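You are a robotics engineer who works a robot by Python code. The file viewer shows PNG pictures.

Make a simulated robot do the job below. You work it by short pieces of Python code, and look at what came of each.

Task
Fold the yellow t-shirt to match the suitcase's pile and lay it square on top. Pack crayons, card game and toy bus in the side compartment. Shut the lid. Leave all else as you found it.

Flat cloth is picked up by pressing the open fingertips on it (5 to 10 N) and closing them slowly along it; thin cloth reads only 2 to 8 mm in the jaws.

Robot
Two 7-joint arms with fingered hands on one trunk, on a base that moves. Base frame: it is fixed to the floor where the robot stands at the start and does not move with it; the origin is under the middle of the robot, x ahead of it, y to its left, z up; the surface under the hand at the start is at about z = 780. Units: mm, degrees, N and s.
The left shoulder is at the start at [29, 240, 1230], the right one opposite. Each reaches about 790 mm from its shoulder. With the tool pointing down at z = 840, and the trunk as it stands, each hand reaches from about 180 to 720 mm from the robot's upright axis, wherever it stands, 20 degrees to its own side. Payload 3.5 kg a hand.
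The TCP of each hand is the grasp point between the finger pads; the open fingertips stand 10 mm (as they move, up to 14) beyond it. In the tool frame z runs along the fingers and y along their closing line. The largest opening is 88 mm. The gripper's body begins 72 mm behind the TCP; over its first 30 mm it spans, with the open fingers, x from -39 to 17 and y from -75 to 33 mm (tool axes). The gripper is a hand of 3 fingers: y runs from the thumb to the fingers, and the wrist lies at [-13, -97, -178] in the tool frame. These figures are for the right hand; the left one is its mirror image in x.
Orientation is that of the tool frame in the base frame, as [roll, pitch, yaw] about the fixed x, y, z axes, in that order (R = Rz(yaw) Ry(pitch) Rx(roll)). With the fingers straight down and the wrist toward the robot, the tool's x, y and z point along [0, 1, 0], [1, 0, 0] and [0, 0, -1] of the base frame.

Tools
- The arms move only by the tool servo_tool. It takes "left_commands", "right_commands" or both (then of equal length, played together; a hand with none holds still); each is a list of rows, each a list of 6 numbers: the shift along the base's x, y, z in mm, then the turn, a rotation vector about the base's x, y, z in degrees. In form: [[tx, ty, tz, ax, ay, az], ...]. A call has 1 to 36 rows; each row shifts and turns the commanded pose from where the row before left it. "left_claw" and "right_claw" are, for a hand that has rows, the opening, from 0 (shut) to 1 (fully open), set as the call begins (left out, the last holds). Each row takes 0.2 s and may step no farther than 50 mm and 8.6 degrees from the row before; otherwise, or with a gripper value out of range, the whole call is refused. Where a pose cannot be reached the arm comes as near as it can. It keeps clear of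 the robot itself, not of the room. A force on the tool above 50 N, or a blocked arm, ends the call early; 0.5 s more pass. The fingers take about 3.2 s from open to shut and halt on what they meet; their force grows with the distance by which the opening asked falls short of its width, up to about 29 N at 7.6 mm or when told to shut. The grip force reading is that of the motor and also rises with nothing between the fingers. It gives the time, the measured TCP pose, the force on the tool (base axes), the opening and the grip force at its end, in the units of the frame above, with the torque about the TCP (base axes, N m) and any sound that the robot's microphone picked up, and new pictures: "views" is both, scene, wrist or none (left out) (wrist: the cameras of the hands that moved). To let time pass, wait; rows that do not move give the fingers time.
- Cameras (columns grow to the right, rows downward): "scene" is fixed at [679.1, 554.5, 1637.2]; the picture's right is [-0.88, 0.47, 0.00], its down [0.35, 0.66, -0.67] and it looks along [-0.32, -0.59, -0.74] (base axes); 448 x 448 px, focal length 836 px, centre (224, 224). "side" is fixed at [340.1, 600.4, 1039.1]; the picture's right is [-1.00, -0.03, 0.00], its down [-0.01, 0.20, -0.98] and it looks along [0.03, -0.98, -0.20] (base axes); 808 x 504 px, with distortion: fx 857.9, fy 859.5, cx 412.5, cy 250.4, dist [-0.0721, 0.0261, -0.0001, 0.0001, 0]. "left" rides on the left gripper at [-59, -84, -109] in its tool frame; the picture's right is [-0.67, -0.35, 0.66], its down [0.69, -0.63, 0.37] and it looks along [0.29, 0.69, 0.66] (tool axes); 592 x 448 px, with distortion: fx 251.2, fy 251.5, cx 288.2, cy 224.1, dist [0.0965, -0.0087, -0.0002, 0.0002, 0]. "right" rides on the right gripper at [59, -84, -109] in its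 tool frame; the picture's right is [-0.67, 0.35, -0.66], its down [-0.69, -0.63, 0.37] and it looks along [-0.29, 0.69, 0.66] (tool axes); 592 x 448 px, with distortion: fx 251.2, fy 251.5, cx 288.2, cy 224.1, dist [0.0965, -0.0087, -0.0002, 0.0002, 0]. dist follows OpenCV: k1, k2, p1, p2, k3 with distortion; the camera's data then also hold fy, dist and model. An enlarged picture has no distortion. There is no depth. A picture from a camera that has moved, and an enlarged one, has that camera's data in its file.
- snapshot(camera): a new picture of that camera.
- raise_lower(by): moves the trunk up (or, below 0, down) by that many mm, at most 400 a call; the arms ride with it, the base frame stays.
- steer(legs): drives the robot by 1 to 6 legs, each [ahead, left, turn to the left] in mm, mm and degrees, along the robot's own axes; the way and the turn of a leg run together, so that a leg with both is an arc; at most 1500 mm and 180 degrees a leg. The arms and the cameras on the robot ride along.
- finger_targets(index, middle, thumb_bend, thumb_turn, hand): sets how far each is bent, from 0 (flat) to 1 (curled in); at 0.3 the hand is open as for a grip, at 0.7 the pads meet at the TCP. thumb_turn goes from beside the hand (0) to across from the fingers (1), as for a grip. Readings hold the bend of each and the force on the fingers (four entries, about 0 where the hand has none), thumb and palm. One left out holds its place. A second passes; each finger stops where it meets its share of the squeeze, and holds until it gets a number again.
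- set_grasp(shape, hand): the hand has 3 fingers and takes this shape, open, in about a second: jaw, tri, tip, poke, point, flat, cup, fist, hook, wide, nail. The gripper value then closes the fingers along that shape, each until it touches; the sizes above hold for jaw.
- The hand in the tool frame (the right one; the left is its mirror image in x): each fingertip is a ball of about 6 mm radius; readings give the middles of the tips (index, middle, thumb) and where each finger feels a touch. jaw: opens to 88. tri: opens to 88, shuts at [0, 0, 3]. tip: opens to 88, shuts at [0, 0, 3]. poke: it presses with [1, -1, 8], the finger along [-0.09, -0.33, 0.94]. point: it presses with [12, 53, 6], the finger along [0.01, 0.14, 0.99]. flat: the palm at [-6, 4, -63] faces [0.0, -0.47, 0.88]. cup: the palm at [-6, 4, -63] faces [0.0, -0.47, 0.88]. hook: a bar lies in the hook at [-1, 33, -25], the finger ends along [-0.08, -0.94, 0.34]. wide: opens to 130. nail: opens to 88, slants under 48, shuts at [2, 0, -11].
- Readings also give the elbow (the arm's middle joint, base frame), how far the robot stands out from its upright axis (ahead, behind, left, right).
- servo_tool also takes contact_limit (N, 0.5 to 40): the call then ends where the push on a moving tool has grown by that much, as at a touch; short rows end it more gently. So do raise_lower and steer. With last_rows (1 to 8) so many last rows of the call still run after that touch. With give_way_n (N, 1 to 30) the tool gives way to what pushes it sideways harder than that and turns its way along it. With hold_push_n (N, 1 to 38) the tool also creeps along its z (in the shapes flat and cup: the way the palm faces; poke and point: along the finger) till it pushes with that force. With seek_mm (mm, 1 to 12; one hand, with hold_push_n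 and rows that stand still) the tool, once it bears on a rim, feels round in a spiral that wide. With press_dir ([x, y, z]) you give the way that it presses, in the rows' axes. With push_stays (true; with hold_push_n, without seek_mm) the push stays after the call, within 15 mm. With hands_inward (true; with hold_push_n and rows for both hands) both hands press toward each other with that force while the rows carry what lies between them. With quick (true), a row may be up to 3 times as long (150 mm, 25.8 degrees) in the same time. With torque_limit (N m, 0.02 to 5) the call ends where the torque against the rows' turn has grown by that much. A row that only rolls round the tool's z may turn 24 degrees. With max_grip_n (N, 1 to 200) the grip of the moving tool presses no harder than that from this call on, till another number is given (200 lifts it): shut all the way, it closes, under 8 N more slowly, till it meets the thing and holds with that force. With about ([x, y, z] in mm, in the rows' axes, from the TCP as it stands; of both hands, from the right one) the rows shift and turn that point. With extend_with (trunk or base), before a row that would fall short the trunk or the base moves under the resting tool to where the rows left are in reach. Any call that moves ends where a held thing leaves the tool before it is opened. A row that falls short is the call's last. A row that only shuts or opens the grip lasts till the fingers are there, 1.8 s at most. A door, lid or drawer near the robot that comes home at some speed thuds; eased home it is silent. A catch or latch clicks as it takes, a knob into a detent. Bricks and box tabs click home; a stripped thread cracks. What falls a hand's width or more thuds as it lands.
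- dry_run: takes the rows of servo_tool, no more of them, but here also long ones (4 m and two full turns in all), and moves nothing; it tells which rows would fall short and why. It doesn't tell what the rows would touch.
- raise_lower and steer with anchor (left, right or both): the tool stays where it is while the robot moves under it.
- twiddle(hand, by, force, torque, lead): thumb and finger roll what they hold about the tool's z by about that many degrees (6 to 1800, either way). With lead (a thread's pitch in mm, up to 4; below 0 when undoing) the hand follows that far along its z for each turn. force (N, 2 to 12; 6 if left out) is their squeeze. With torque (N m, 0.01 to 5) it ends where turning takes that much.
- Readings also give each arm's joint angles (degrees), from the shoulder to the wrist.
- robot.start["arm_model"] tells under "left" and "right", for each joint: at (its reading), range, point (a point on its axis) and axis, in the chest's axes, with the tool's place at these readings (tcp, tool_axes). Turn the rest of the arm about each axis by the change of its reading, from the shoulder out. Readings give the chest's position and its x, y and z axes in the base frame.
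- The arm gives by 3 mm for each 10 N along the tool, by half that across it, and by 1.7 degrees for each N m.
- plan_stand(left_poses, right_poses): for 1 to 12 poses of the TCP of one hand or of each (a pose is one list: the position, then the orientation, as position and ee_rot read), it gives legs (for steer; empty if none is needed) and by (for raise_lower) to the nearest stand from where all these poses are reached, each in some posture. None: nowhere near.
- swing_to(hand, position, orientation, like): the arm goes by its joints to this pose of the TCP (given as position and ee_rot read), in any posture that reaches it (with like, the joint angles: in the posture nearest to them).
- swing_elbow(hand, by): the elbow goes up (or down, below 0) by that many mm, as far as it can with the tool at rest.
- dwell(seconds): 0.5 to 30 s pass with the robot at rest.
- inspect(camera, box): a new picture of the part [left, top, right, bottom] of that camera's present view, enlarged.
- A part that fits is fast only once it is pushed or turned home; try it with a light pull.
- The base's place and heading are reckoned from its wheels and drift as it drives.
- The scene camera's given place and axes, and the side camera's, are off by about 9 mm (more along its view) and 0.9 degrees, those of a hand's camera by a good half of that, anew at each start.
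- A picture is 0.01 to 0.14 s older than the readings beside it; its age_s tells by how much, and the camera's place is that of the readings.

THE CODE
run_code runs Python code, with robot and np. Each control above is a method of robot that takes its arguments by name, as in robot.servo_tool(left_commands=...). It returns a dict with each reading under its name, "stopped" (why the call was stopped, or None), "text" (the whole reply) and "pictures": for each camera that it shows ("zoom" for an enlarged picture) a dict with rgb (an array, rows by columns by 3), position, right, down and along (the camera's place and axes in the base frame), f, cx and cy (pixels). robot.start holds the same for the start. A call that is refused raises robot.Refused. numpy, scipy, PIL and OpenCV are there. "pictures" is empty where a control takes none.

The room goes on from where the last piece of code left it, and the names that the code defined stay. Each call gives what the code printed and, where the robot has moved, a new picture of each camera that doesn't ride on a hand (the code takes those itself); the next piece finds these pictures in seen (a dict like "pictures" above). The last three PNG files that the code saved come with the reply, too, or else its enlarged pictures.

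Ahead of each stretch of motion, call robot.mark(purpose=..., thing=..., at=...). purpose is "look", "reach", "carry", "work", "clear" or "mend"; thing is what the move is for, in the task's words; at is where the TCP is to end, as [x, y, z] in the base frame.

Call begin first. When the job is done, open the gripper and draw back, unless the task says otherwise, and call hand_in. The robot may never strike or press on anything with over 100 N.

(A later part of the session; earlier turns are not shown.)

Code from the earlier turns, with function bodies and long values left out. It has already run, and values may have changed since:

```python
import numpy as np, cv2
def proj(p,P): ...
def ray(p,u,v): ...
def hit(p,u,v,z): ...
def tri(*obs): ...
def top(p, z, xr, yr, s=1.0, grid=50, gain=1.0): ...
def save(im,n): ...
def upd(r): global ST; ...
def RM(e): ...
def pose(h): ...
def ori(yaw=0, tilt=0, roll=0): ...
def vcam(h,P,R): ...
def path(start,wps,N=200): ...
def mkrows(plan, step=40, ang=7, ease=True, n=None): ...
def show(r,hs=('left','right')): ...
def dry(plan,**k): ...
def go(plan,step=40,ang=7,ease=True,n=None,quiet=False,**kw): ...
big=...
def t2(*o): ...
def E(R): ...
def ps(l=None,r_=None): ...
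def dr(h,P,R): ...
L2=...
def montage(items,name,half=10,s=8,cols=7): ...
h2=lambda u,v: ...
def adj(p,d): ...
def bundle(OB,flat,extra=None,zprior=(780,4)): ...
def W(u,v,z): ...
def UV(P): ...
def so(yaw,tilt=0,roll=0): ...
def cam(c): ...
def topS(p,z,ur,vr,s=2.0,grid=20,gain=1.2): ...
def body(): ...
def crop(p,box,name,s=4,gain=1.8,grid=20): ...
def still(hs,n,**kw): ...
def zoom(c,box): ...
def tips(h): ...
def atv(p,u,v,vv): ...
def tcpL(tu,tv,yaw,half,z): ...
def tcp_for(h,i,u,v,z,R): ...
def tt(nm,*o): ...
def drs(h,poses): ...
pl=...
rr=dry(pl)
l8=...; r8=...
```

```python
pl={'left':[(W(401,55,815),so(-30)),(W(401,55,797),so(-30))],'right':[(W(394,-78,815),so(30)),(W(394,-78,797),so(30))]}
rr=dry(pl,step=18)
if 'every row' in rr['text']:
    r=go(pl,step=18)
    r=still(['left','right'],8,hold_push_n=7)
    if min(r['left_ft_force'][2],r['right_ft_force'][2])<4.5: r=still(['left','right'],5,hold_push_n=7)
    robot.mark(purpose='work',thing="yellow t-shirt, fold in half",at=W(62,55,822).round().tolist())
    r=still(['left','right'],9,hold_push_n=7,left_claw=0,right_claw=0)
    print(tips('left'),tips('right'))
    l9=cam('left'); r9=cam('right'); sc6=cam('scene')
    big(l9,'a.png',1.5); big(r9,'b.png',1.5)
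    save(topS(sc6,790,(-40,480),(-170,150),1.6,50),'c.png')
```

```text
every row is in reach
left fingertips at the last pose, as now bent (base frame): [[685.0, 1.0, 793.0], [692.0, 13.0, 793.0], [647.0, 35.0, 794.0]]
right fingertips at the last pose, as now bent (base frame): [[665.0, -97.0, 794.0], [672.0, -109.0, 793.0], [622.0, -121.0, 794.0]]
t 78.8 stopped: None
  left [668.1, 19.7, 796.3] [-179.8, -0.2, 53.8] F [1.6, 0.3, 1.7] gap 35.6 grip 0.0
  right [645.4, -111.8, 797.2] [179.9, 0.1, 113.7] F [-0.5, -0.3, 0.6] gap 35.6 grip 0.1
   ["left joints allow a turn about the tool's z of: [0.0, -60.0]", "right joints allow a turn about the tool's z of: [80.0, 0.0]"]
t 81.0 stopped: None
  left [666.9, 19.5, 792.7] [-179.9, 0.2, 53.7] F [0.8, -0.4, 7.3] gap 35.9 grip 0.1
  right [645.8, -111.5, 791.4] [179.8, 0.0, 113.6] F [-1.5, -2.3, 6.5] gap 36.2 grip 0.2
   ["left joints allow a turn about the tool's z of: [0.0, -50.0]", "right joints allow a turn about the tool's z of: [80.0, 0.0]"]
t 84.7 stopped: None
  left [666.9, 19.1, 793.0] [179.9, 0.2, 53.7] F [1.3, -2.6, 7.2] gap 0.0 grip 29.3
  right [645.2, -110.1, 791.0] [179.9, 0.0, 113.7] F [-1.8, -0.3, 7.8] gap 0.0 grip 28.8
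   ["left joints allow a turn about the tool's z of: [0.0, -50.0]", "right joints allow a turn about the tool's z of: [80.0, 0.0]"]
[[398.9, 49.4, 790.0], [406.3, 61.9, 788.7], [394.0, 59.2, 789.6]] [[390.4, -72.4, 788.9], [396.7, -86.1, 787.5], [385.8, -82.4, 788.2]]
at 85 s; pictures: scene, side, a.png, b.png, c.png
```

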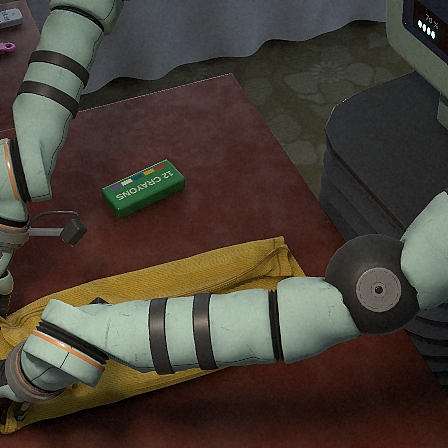

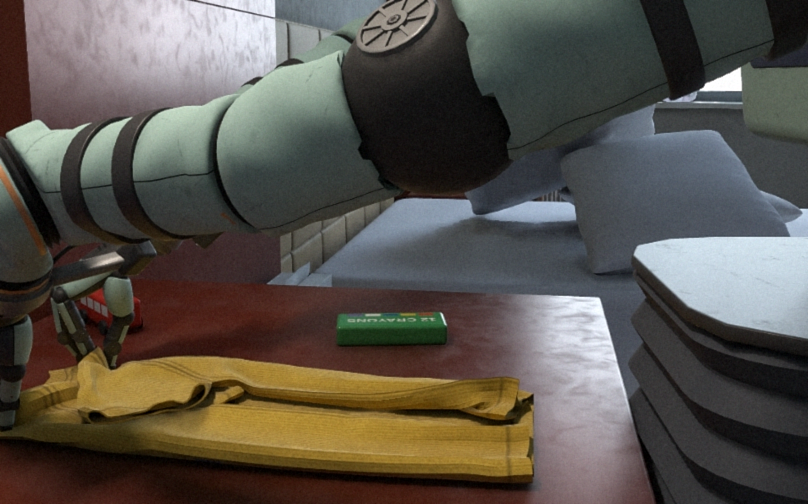

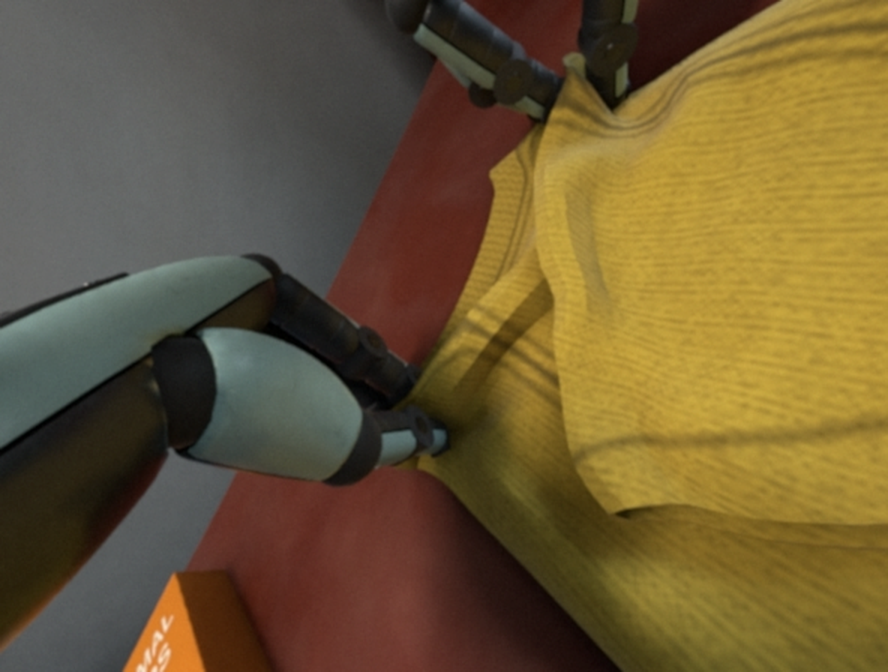

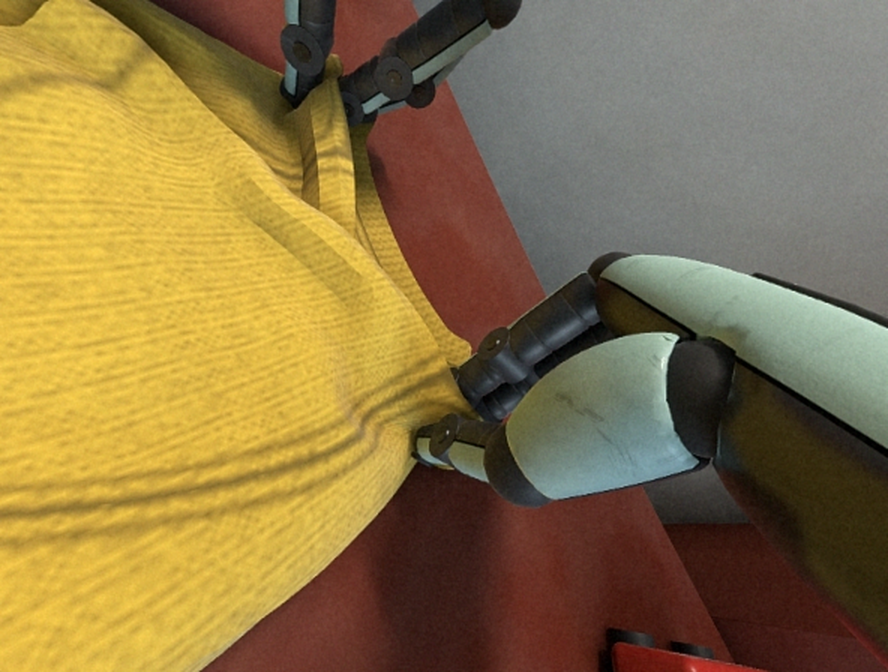

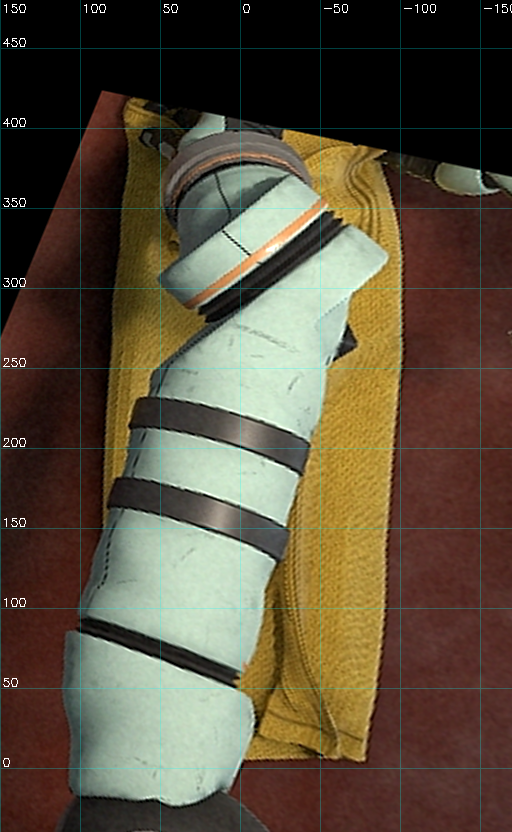

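```python
def both(u,z,t=0,y=30,dv=0): return (W(u+3,55+dv,z),so(-y,t)),(W(u-3,-78+dv,z),so(y,t))
def plan2(seq):
    b=[both(*s) for s in seq]; return {'left':[x[0] for x in b],'right':[x[1] for x in b]}
pl=plan2([(388,830),(355,885,3),(300,930,8)])
rr=dry(pl,step=30)
full=plan2([(388,830),(355,885,3),(300,930,8),(220,955,14),(140,935,18),(80,880,20),(58,825,20)])
dry(full,step=30)
if 'every row' in rr['text']:
    r=go(pl,step=30); body()
    big(cam('left'),'a.png',1.5); big(cam('right'),'b.png',1.5)
```

```text
every row is in reach
left fingertips at the last pose, as now bent (base frame): [[570.0, 27.0, 924.0], [579.0, 38.0, 923.0], [565.0, 37.0, 923.0]]
right fingertips at the last pose, as now bent (base frame): [[546.0, -98.0, 924.0], [552.0, -111.0, 923.0], [542.0, -107.0, 923.0]]
right hand would fall short: row 14, 15, 16, 17 (row 14: joint 4 at its end (1 is at the shoulder); short by 5.0 mm and 0.0 degrees; another posture of the arm reaches the last pose; with extend_with the robot looks for a place from which the rows are in reach)
left fingertips at the last pose, as now bent (base frame): [[330.0, 53.0, 820.0], [339.0, 65.0, 819.0], [326.0, 64.0, 816.0]]
right fingertips at the last pose, as now bent (base frame): [[306.0, -70.0, 819.0], [312.0, -83.0, 818.0], [303.0, -79.0, 816.0]]
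t 90.0 stopped: None
  left [570.1, 31.7, 927.0] [172.0, -0.2, 53.2] F [0.4, -0.6, 1.1] gap 0.0 grip 28.9
  right [549.6, -101.5, 926.8] [172.2, -0.2, 113.3] F [1.0, 0.4, -1.6] gap 0.0 grip 28.6
   ["left joints allow a turn about the tool's z of: [110.0, -100.0]", "right joints allow a turn about the tool's z of: [70.0, -20.0]"]
chest [12.3, -0.3, 1161.1] [[0.992, 0.0, -0.129], [0.0, 1.0, 0.0], [0.129, -0.0, 0.992]] elb [306.0, 327.0, 1004.0] [317.0, -408.0, 1171.0] travel [-236.0, 218.0] out [610.0, 230.0, 400.0, 480.0] base [4.1, -0.2, -0.2]
 q [55.7, 29.6, -37.6, 96.1, 64.0, -81.2, 42.6] [84.3, 57.9, -84.6, 109.4, 58.2, -56.7, 83.1]
at 91 s; pictures: scene, side, a.png, b.png
```

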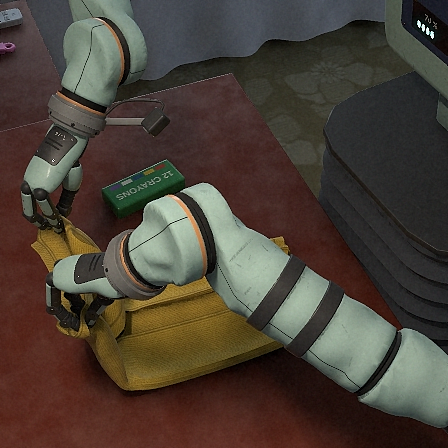

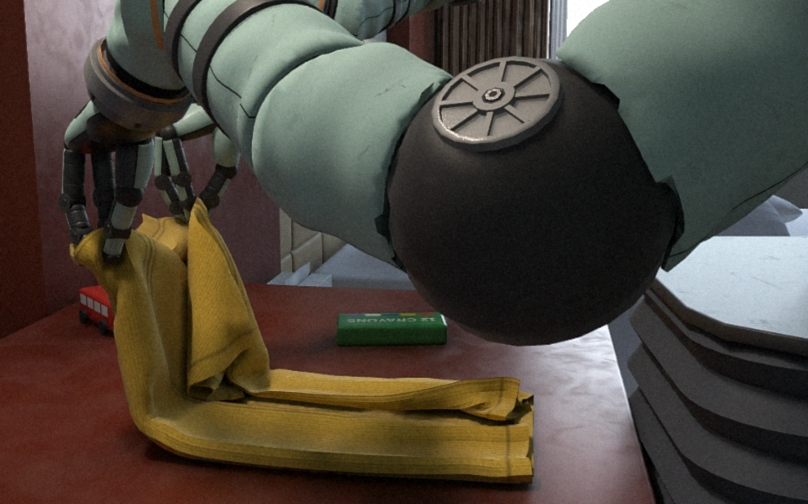

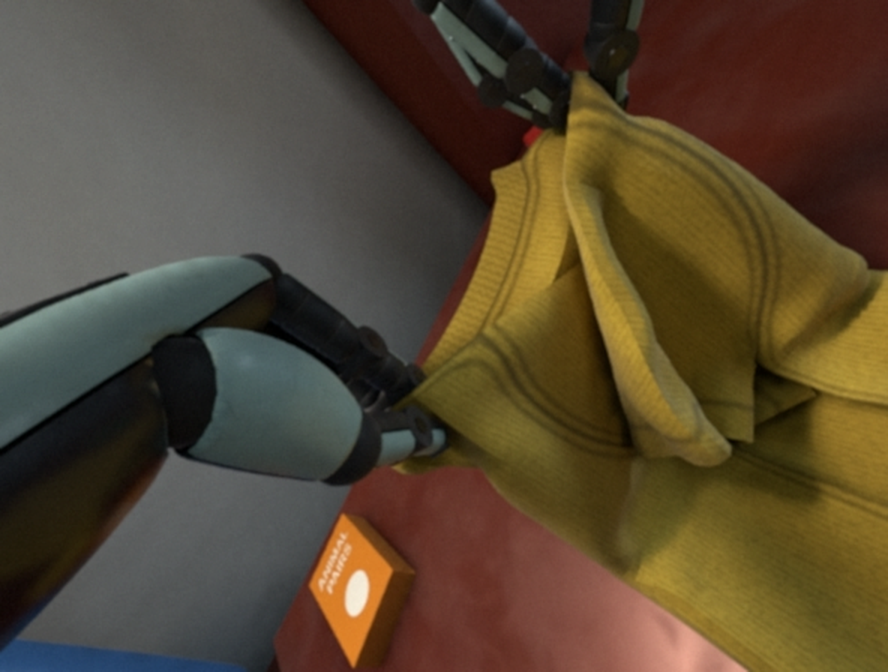

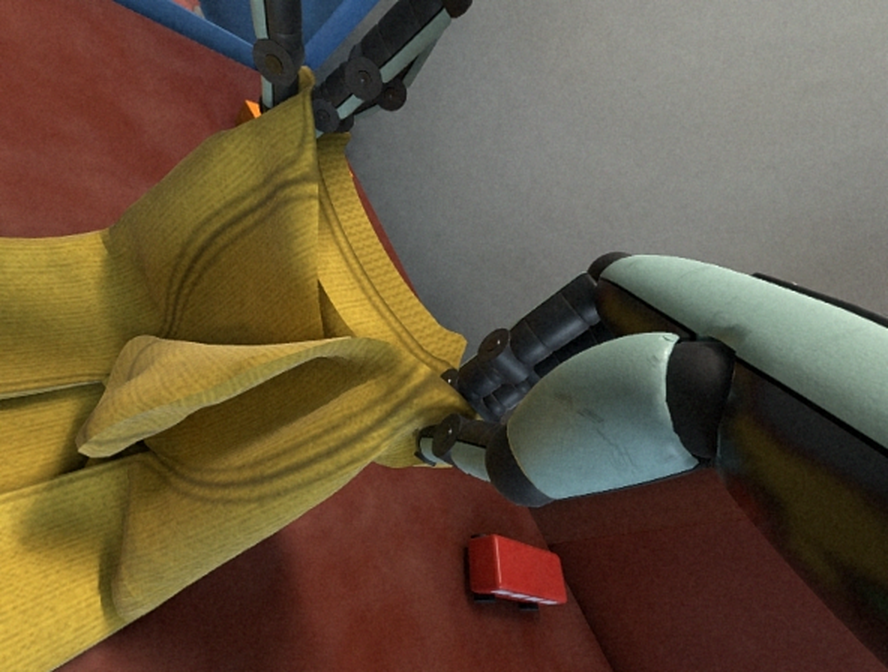

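```python
for seq in [[(225,950,8),(145,925,5),(85,872,5),(62,828,8)],[(225,950,5),(145,925,0),(85,872,0),(62,828,0)],[(225,950,5),(145,925,-5,34),(85,872,-5,38),(62,828,-3,40)]]:
    pl=plan2(seq); rr=dry(pl,step=32)
    if 'every row' in rr['text']: print(seq); break
if 'every row' in rr['text']:
    r=go(pl,step=32); body()
    l9=cam('left'); r9=cam('right'); sc6=cam('scene')
    big(l9,'a.png',1.5); big(r9,'b.png',1.5)
    save(topS(sc6,805,(-40,300),(-170,150),2,50),'c.png')
```

```text
every row is in reach
left fingertips at the last pose, as now bent (base frame): [[333.0, 53.0, 825.0], [343.0, 65.0, 824.0], [330.0, 63.0, 824.0]]
right fingertips at the last pose, as now bent (base frame): [[309.0, -70.0, 825.0], [316.0, -83.0, 825.0], [306.0, -79.0, 824.0]]
[(225, 950, 8), (145, 925, 5), (85, 872, 5), (62, 828, 8)]
t 96.7 stopped: None
  left [334.8, 58.2, 827.8] [172.1, 0.0, 53.7] F [0.5, -1.9, 1.0] gap 0.0 grip 29.4
  right [312.5, -73.7, 828.3] [172.0, 0.0, 113.9] F [0.8, 1.1, -0.7] gap 0.0 grip 28.8
   ["left joints allow a turn about the tool's z of: [310.0, -70.0]", "right joints allow a turn about the tool's z of: [80.0, -80.0]"]
chest [11.0, 0.4, 1159.8] [[0.992, 0.0, -0.129], [0.0, 1.0, -0.0], [0.129, 0.0, 0.992]] elb [162.0, 408.0, 928.0] [363.0, -309.0, 1157.0] travel [-236.0, 218.0] out [440.0, 230.0, 480.0, 380.0] base [4.1, -0.2, -0.2]
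 q [24.5, 40.4, -53.7, 137.3, 34.8, -86.2, 65.7] [93.0, 36.5, -125.9, 141.9, 33.6, -99.7, 158.0]
at 97 s; pictures: scene, side, a.png, b.png, c.png
```

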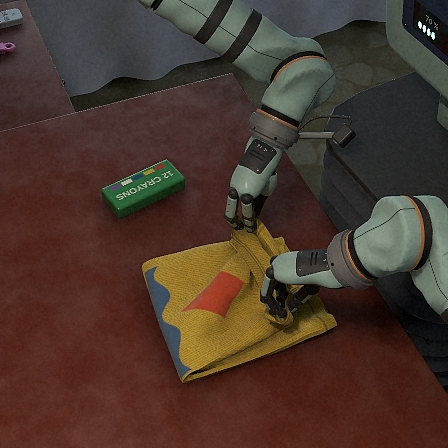

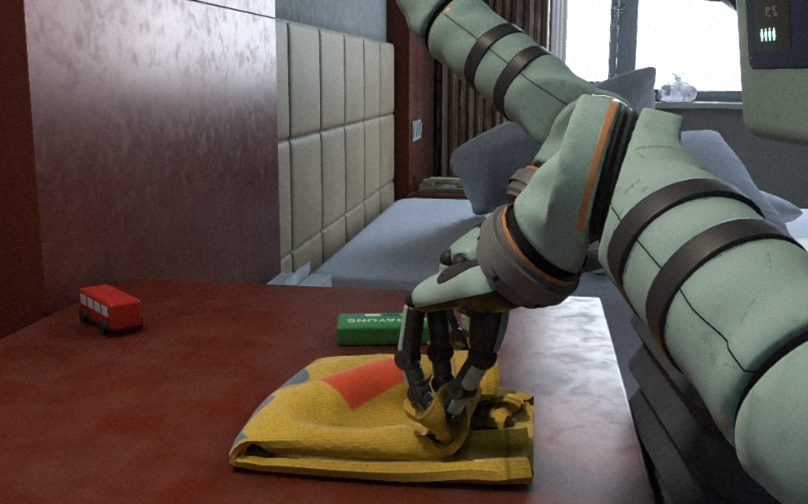

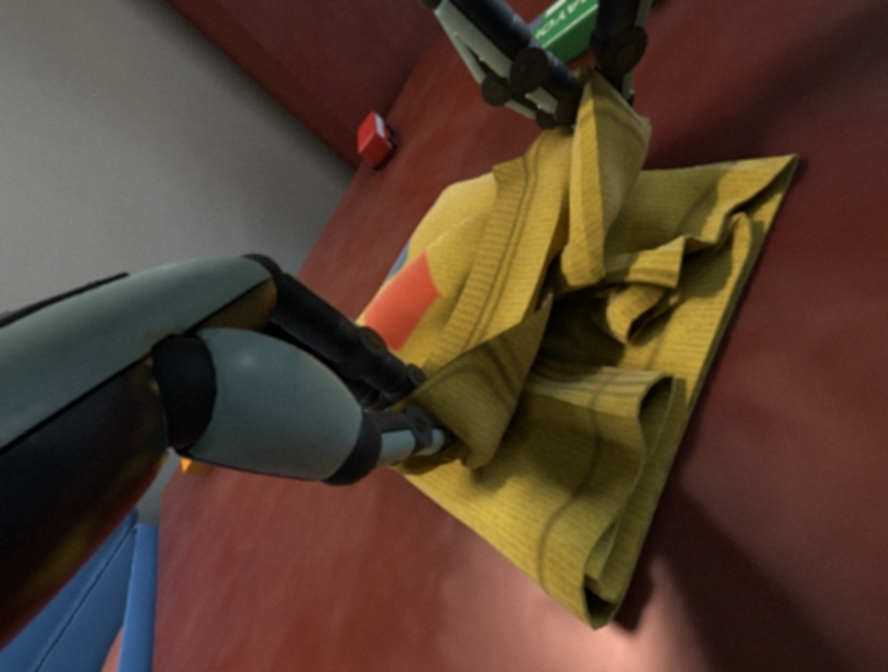

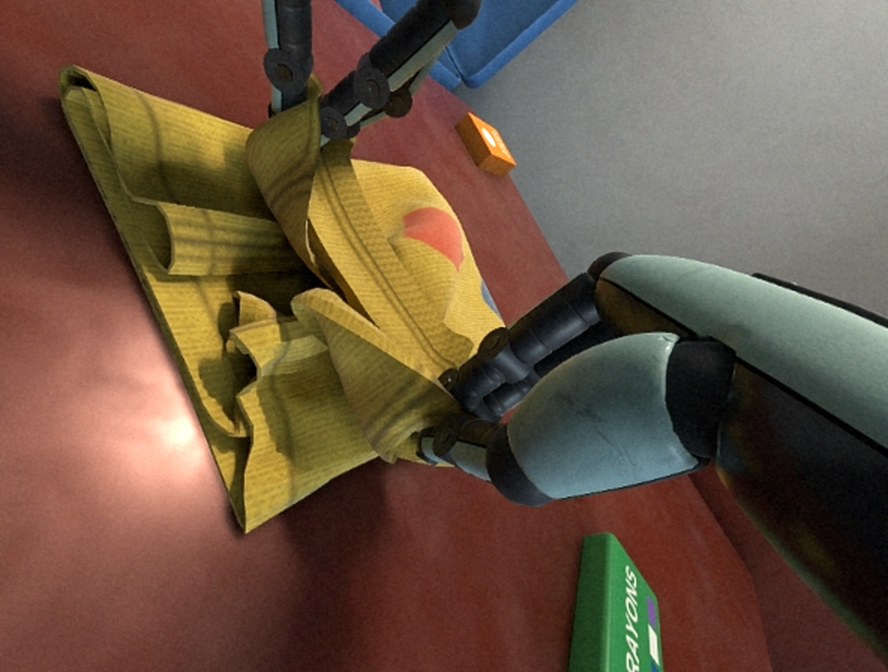

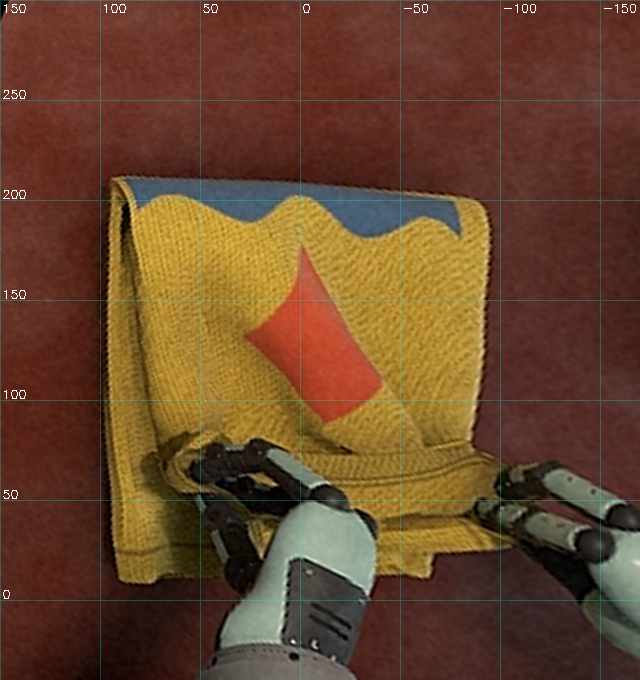

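```python
pl=plan2([(80,850,8,30,1),(100,852,8,30,2),(92,846,8,30,2)])
rr=dry(pl,step=14)
if 'every row' in rr['text']:
    r=go(pl,step=14)
    sc6=cam('scene'); big(cam('left'),'a.png',1.5)
    save(topS(sc6,795,(-40,300),(-170,150),2,50),'c.png')
```

```text
every row is in reach
left fingertips at the last pose, as now bent (base frame): [[362.0, 51.0, 843.0], [372.0, 62.0, 842.0], [359.0, 60.0, 842.0]]
right fingertips at the last pose, as now bent (base frame): [[340.0, -72.0, 843.0], [348.0, -85.0, 841.0], [337.0, -81.0, 842.0]]
t 101.9 stopped: None
  left [363.9, 55.4, 846.5] [172.0, -0.1, 53.6] F [2.9, -0.9, 2.3] gap 0.0 grip 28.5
  right [343.1, -75.8, 845.8] [172.0, 0.0, 113.5] F [-0.9, 0.1, 0.5] gap 0.0 grip 29.1
   ["left joints allow a turn about the tool's z of: [300.0, -70.0]", "right joints allow a turn about the tool's z of: [30.0, -250.0]"]
at 102 s; pictures: scene, side, a.png, c.png
```

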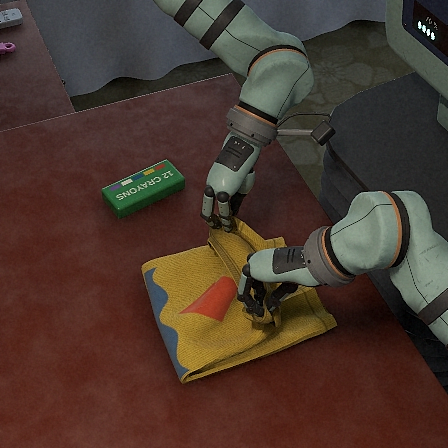

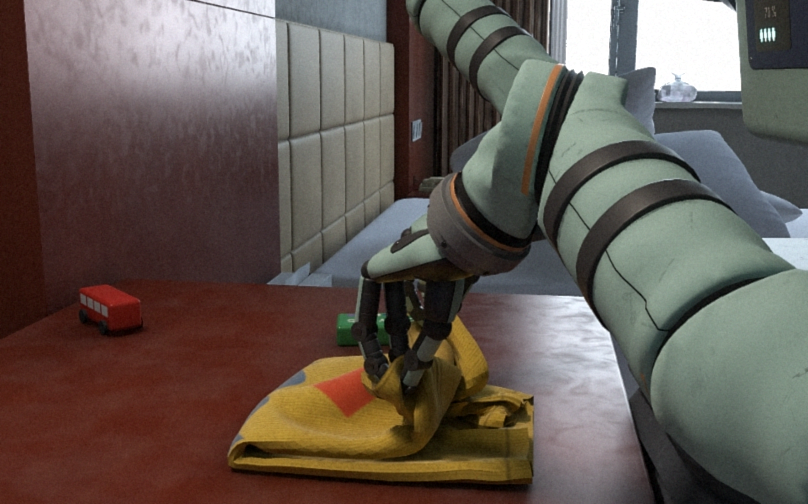

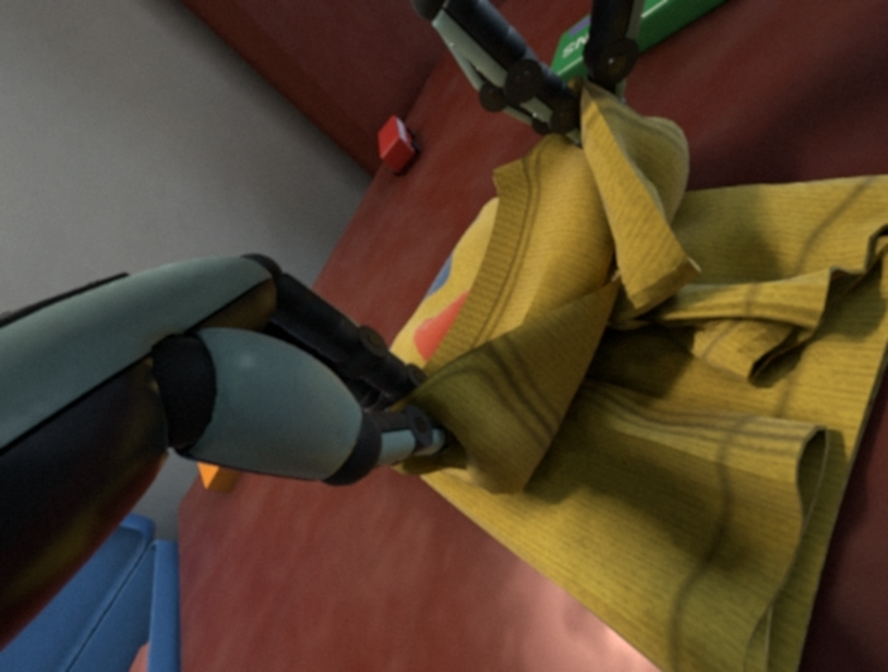

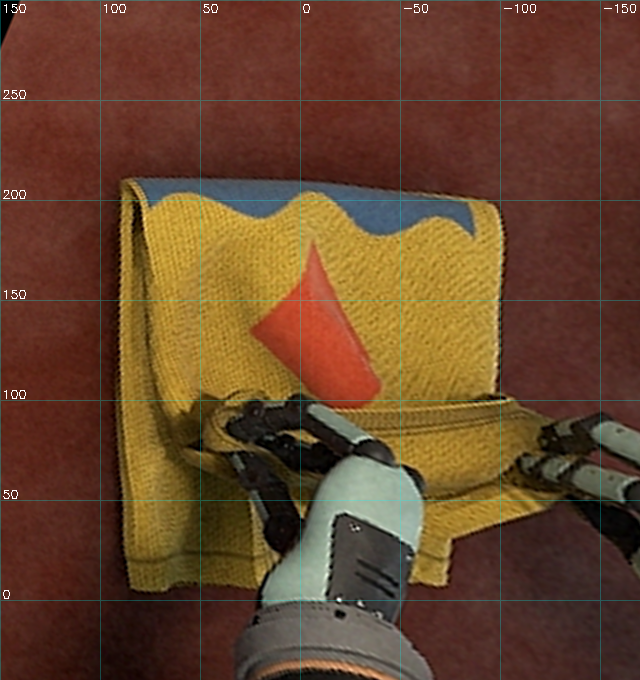

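```python
pl=plan2([(74,852,8,30,2),(60,852,8,30,2)])
rr=dry(pl,step=14)
if 'every row' not in rr['text']:
    pl=plan2([(74,850,6,30,2),(61,848,4,30,2)]); rr=dry(pl,step=14)
if 'every row' in rr['text']:
    r=go(pl,step=14)
    robot.mark(purpose='clear',thing="yellow t-shirt",at=W(60,55,852).round().tolist())
    r=still(['left','right'],6,left_claw=0.5,right_claw=0.5); print(tips('left'),tips('right'))
    l9=cam('left'); r9=cam('right'); sc6=cam('scene')
    big(l9,'a.png',1.5); big(r9,'b.png',1.5)
    save(topS(sc6,805,(-40,300),(-170,150),2,50),'c.png')
```

```text
every row is in reach
left fingertips at the last pose, as now bent (base frame): [[330.0, 55.0, 849.0], [340.0, 67.0, 848.0], [327.0, 65.0, 848.0]]
right fingertips at the last pose, as now bent (base frame): [[308.0, -68.0, 849.0], [316.0, -81.0, 848.0], [306.0, -76.0, 849.0]]
t 105.5 stopped: None
  left [331.2, 60.4, 852.1] [171.9, 0.4, 53.6] F [0.4, -1.2, 0.1] gap 0.0 grip 28.8
  right [311.8, -71.7, 851.6] [171.6, 0.0, 113.5] F [-0.2, 1.7, 0.3] gap 0.0 grip 28.5
   ["left joints allow a turn about the tool's z of: [300.0, -70.0]", "right joints allow a turn about the tool's z of: [30.0, -330.0]"]
t 108.2 stopped: None
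  left [331.7, 60.4, 851.9] [172.0, 0.4, 53.6] F [0.3, -0.1, 0.8] gap 44.3 grip 0.1
  right [312.2, -72.0, 851.5] [171.6, 0.0, 113.5] F [-0.5, 0.5, 0.3] gap 44.3 grip 0.0
   ["left joints allow a turn about the tool's z of: [300.0, -70.0]", "right joints allow a turn about the tool's z of: [30.0, -330.0]"]
[[85.1, 38.7, 852.6], [91.3, 50.7, 852.7], [37.8, 72.1, 844.8]] [[79.9, -58.2, 851.8], [86.7, -68.9, 852.4], [33.1, -90.0, 844.9]]
at 108 s; pictures: scene, side, a.png, b.png, c.png
```

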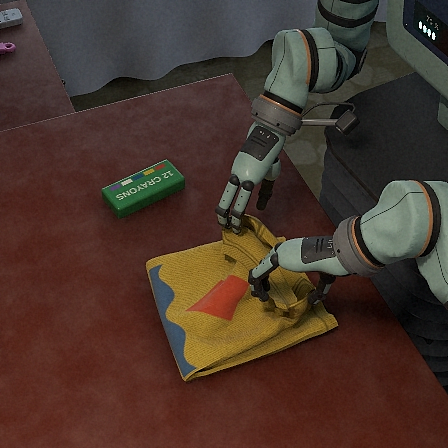

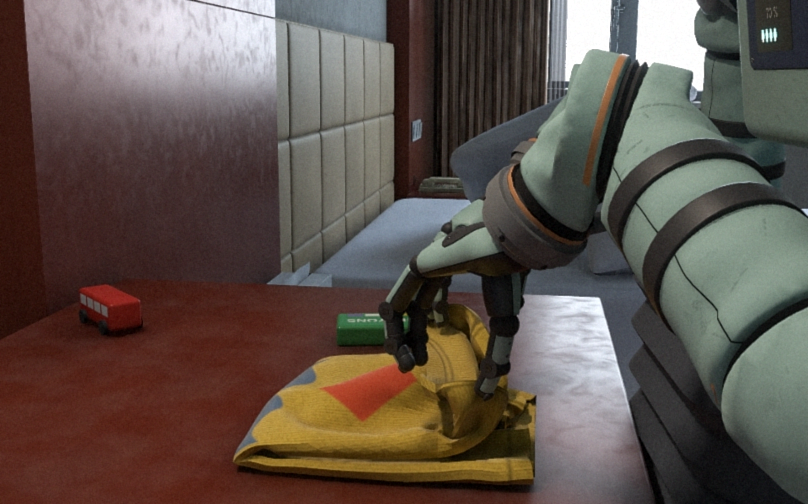

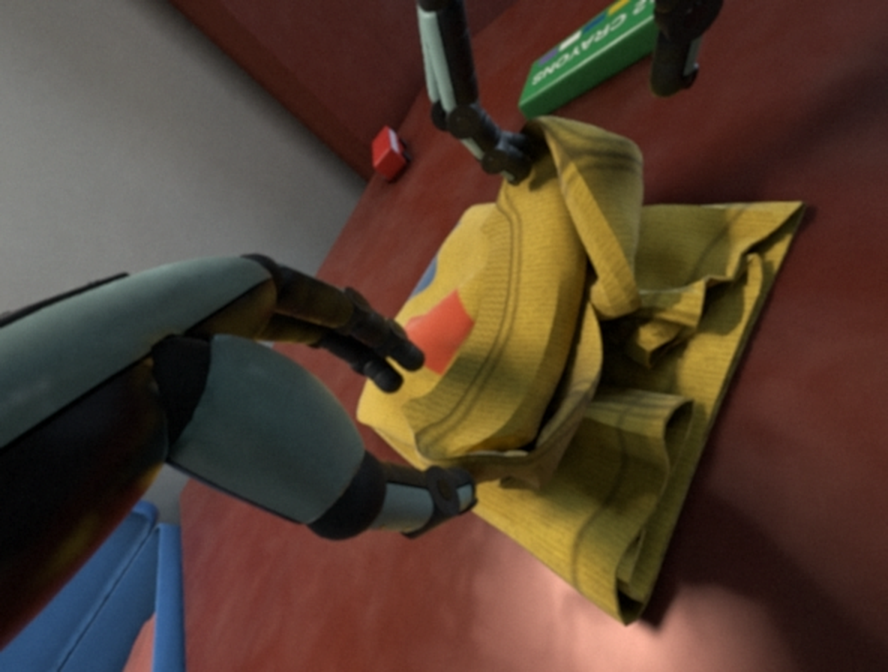

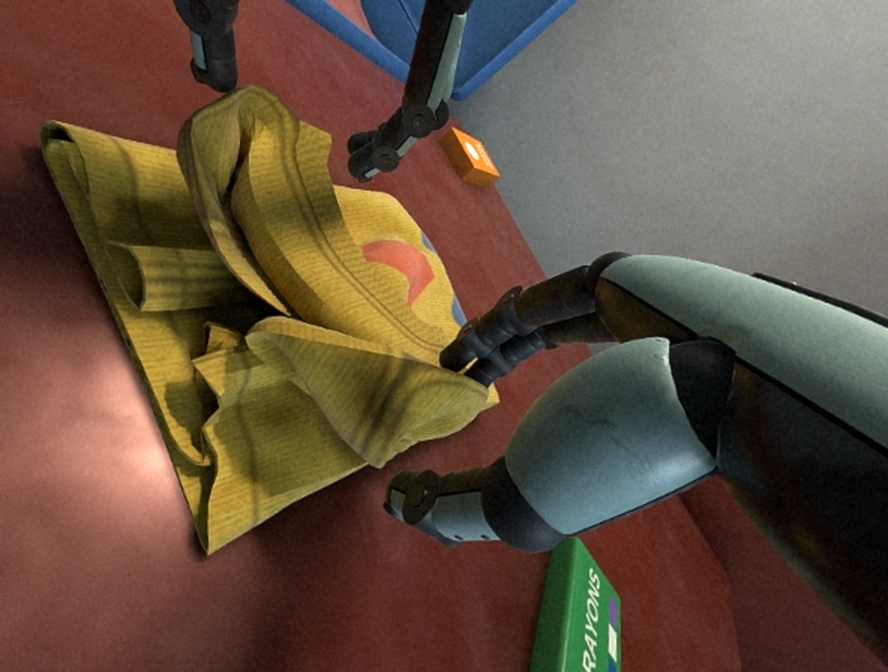

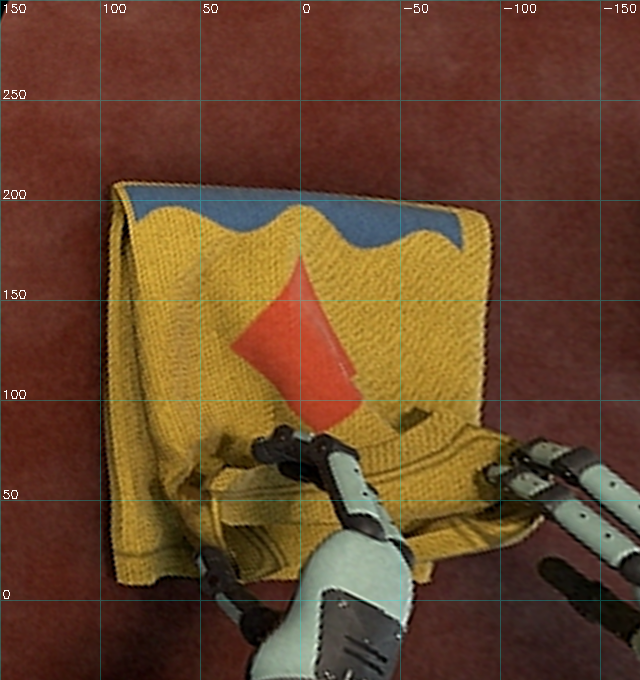

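```python
sd7=cam('side')
tt('L neck tip',(l9,1.5,403,403),(r9,1.5,332,135))
tt('sail tip near',(l9,1.5,458,290),(sd7,1,412,366),(sc6,1,235,275))
tt('sail left',(sd7,1,362,421),(sc6,1,230,320))
tt('sail far',(sd7,1,322,390),(sc6,1,187,311))
za=zoom('scene',(130,200,350,400)); big(za,'a.png',2,1.4)
zc=zoom('side',(220,290,560,500)); big(zc,'b.png',1.3,1.4)
```

```text
L neck tip [84.8 56.2] 851.1 [3.2, 3.2]
sail tip near [100.4  -6.9] 834.4 [3.1, 4.9, 3.0]
sail left [126.3  33.3] 803.3 [0.3, 0.3]
sail far [167.6   2.4] 810.5 [4.8, 4.8]
at 108 s; pictures: a.png, b.png
```

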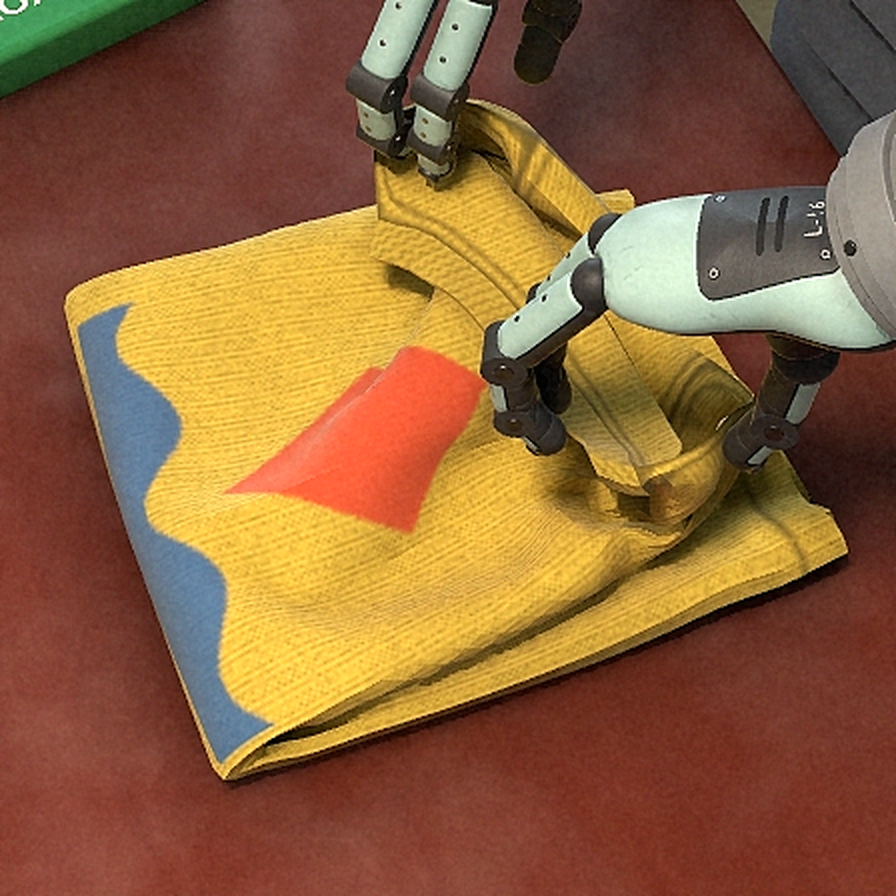

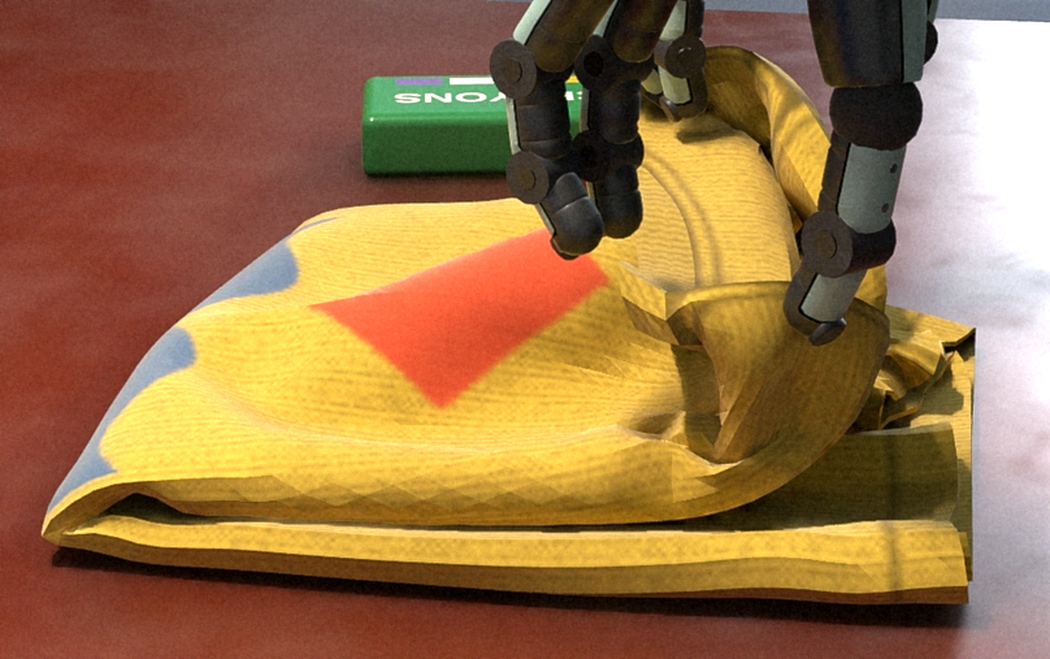

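```python
RL=so(-86,6)
pl={'left':[(W(68,56,876),so(-36,6)),(W(112,30,876),so(-70,6)),(W(126,6,858),so(-86,6)),(W(126,4,834),RL)],
    'right':[(W(68,-82,872),so(30,3)),(W(105,-150,885),so(34,0)),(W(125,-205,890),so(40,0)),(W(135,-235,890),so(45,0))]}
rr=dry(pl,step=30)
if 'every row' in rr['text']:
    robot.mark(purpose='work',thing="yellow t-shirt, lay the collar flat",at=W(20,0,826).round().tolist())
    r=go(pl,step=30,left_claw=0.8,right_claw=0.8); body(); print(tips('left'))
    big(cam('left'),'a.png',1.5); big(cam('right'),'b.png',1.5)
```

```text
right hand would fall short: row 4, 5, 6, 7, 8, 9, 10, 11 (row 4: the arm would meet the robot's body; short by 10.0 mm and 1.0 degrees; another posture of the arm reaches the last pose; with extend_with the robot looks for a place from which the rows are in reach)
left fingertips at the last pose, as now bent (base frame): [[383.0, -28.0, 833.0], [397.0, -29.0, 834.0], [391.0, 28.0, 828.0]]
right fingertips at the last pose, as now bent (base frame): [[389.0, -217.0, 886.0], [398.0, -228.0, 887.0], [348.0, -256.0, 888.0]]
at 108 s; pictures: scene, side
```

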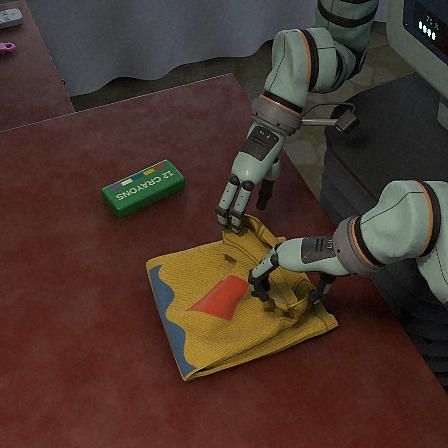

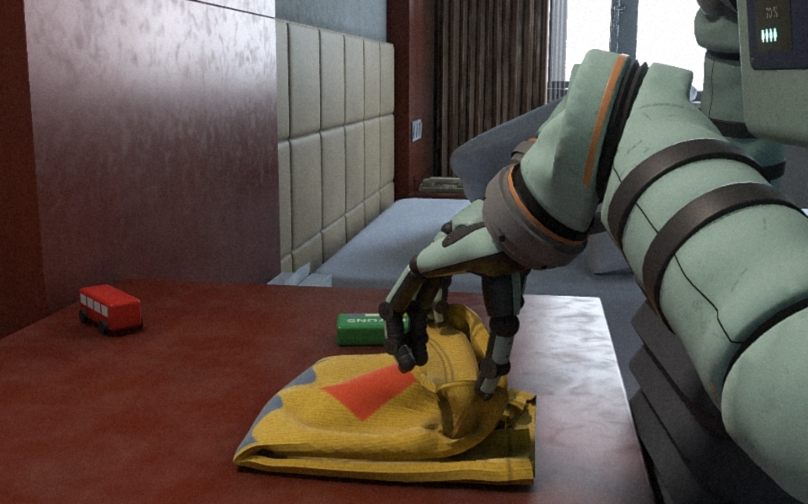

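```python
body()
Lp=pl['left']
for rp in [[(W(70,-84,870),so(26,3)),(W(115,-140,885),so(18,0)),(W(150,-195,890),so(12,0)),(W(165,-225,890),so(10,0))],
           [(W(72,-80,870),so(30,3)),(W(150,-130,885),so(30,0)),(W(200,-190,890),so(30,0)),(W(215,-220,890),so(30,0))]]:
    pl={'left':Lp,'right':rp}; rr=dry(pl,step=30)
    if 'every row' in rr['text']: break
```

```text
chest [10.1, 0.4, 1159.2] [[0.992, 0.0, -0.129], [0.0, 1.0, -0.0], [0.129, 0.0, 0.992]] elb [170.0, 408.0, 932.0] [28.0, -298.0, 859.0] travel [-236.0, 218.0] out [380.0, 230.0, 480.0, 370.0] base [4.1, -0.2, -0.2]
 q [25.9, 40.7, -51.3, 141.0, 40.2, -91.6, 67.8] [-0.8, 14.4, -37.7, 144.1, 25.3, -102.8, 48.3]
every row is in reach
left fingertips at the last pose, as now bent (base frame): [[383.0, -28.0, 833.0], [397.0, -29.0, 834.0], [390.0, 28.0, 828.0]]
right fingertips at the last pose, as now bent (base frame): [[429.0, -225.0, 886.0], [430.0, -239.0, 887.0], [372.0, -233.0, 888.0]]
at 108 s; pictures: scene, side
```

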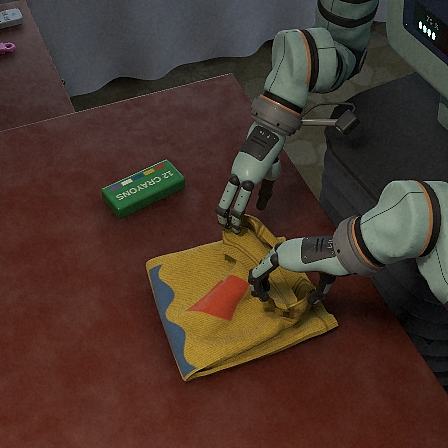

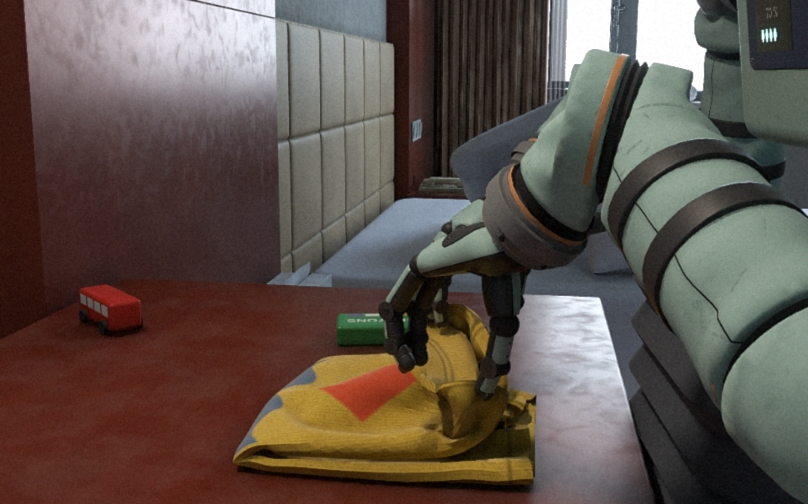

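```python
robot.mark(purpose='work',thing="yellow t-shirt, lay the collar flat",at=W(20,0,826).round().tolist())
r=go(pl,step=30,left_claw=0.8,right_claw=0.8); body(); print(tips('left'))
big(cam('left'),'a.png',1.5); big(cam('right'),'b.png',1.5)
```

```text
t 111.5 stopped: None
  left [389.1, -0.1, 833.7] [173.9, -0.1, -2.5] F [0.2, -0.8, 1.4] gap 71.6 grip 0.0
  right [401.7, -231.9, 889.9] [-179.9, 0.2, 93.5] F [0.3, 1.2, -1.1] gap 70.5 grip 0.0
   ["left joints allow a turn about the tool's z of: [230.0, -120.0]", "right joints allow a turn about the tool's z of: [60.0, -310.0]"]
chest [11.1, -0.3, 1159.9] [[0.992, 0.0, -0.129], [0.0, 1.0, 0.0], [0.129, -0.0, 0.992]] elb [275.0, 371.0, 990.0] [110.0, -331.0, 873.0] travel [-236.0, 218.0] out [460.0, 230.0, 440.0, 390.0] base [4.1, -0.2, -0.2]
 q [49.6, 38.1, -55.4, 107.2, 93.7, -66.4, -11.3] [12.5, 18.6, -2.2, 137.8, 61.2, -129.6, 62.2]
[[123.7, -36.6, 833.6], [138.8, -36.7, 835.4], [123.7, 46.0, 826.1]]
at 112 s; pictures: scene, side, a.png, b.png
```

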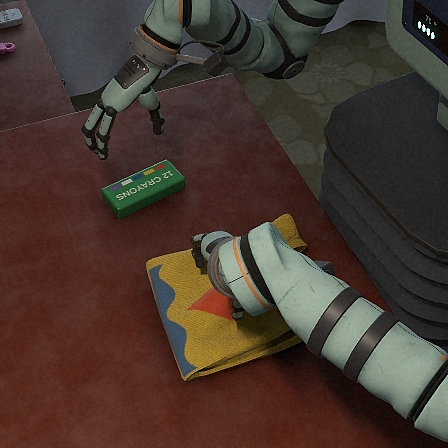

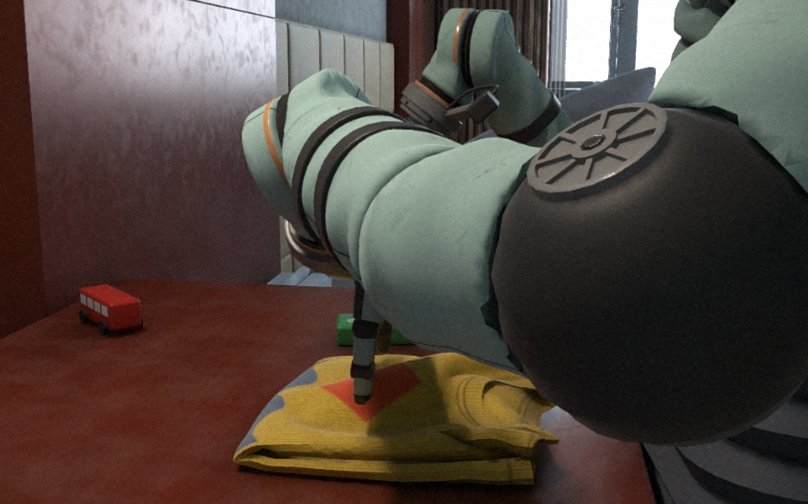

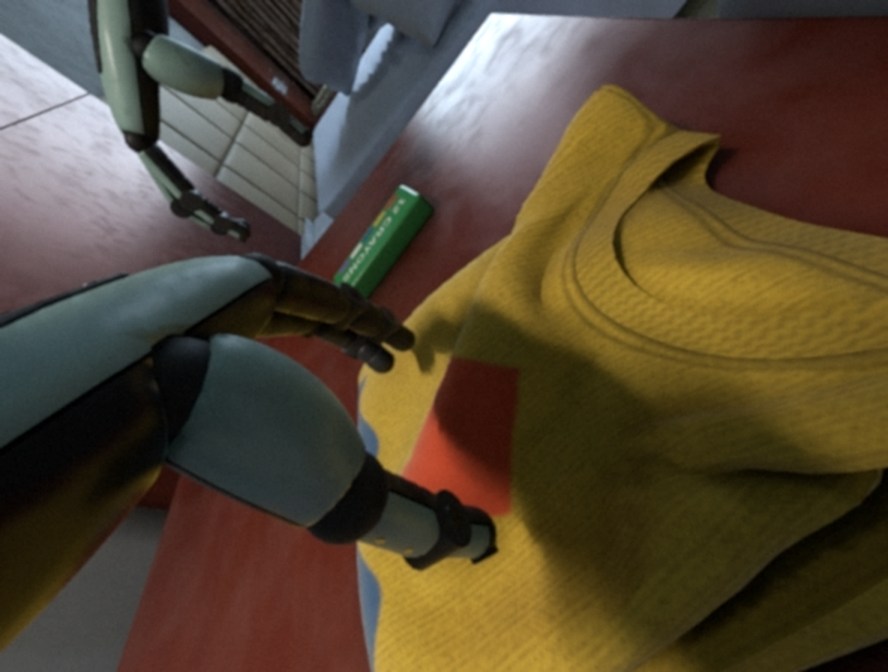

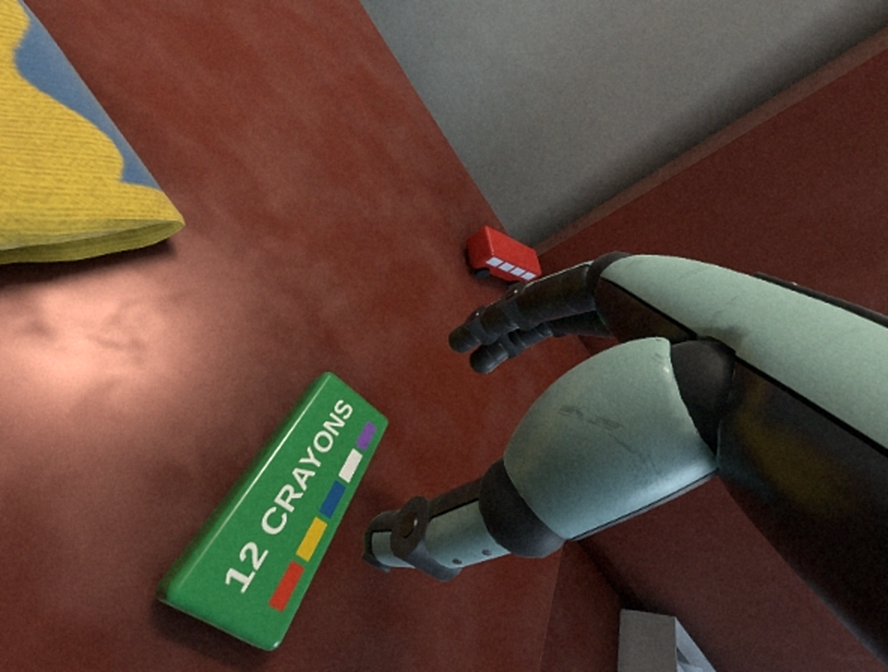

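```python
crop(L2,(410,130,592,330),'a.png',5,3.0)
sc7=cam('scene'); sd8=cam('side'); l10=cam('left'); r10=cam('right')
save(np.hstack([topS(sc7,800,(-60,260),(-150,150),2,50),topS(l10,808,(-60,260),(-150,150),2,50)]),'c.png')
zc=zoom('side',(210,330,580,504)); big(zc,'b.png',1.3,1.4)
```

```text
at 112 s; pictures: a.png, c.png, b.png
```

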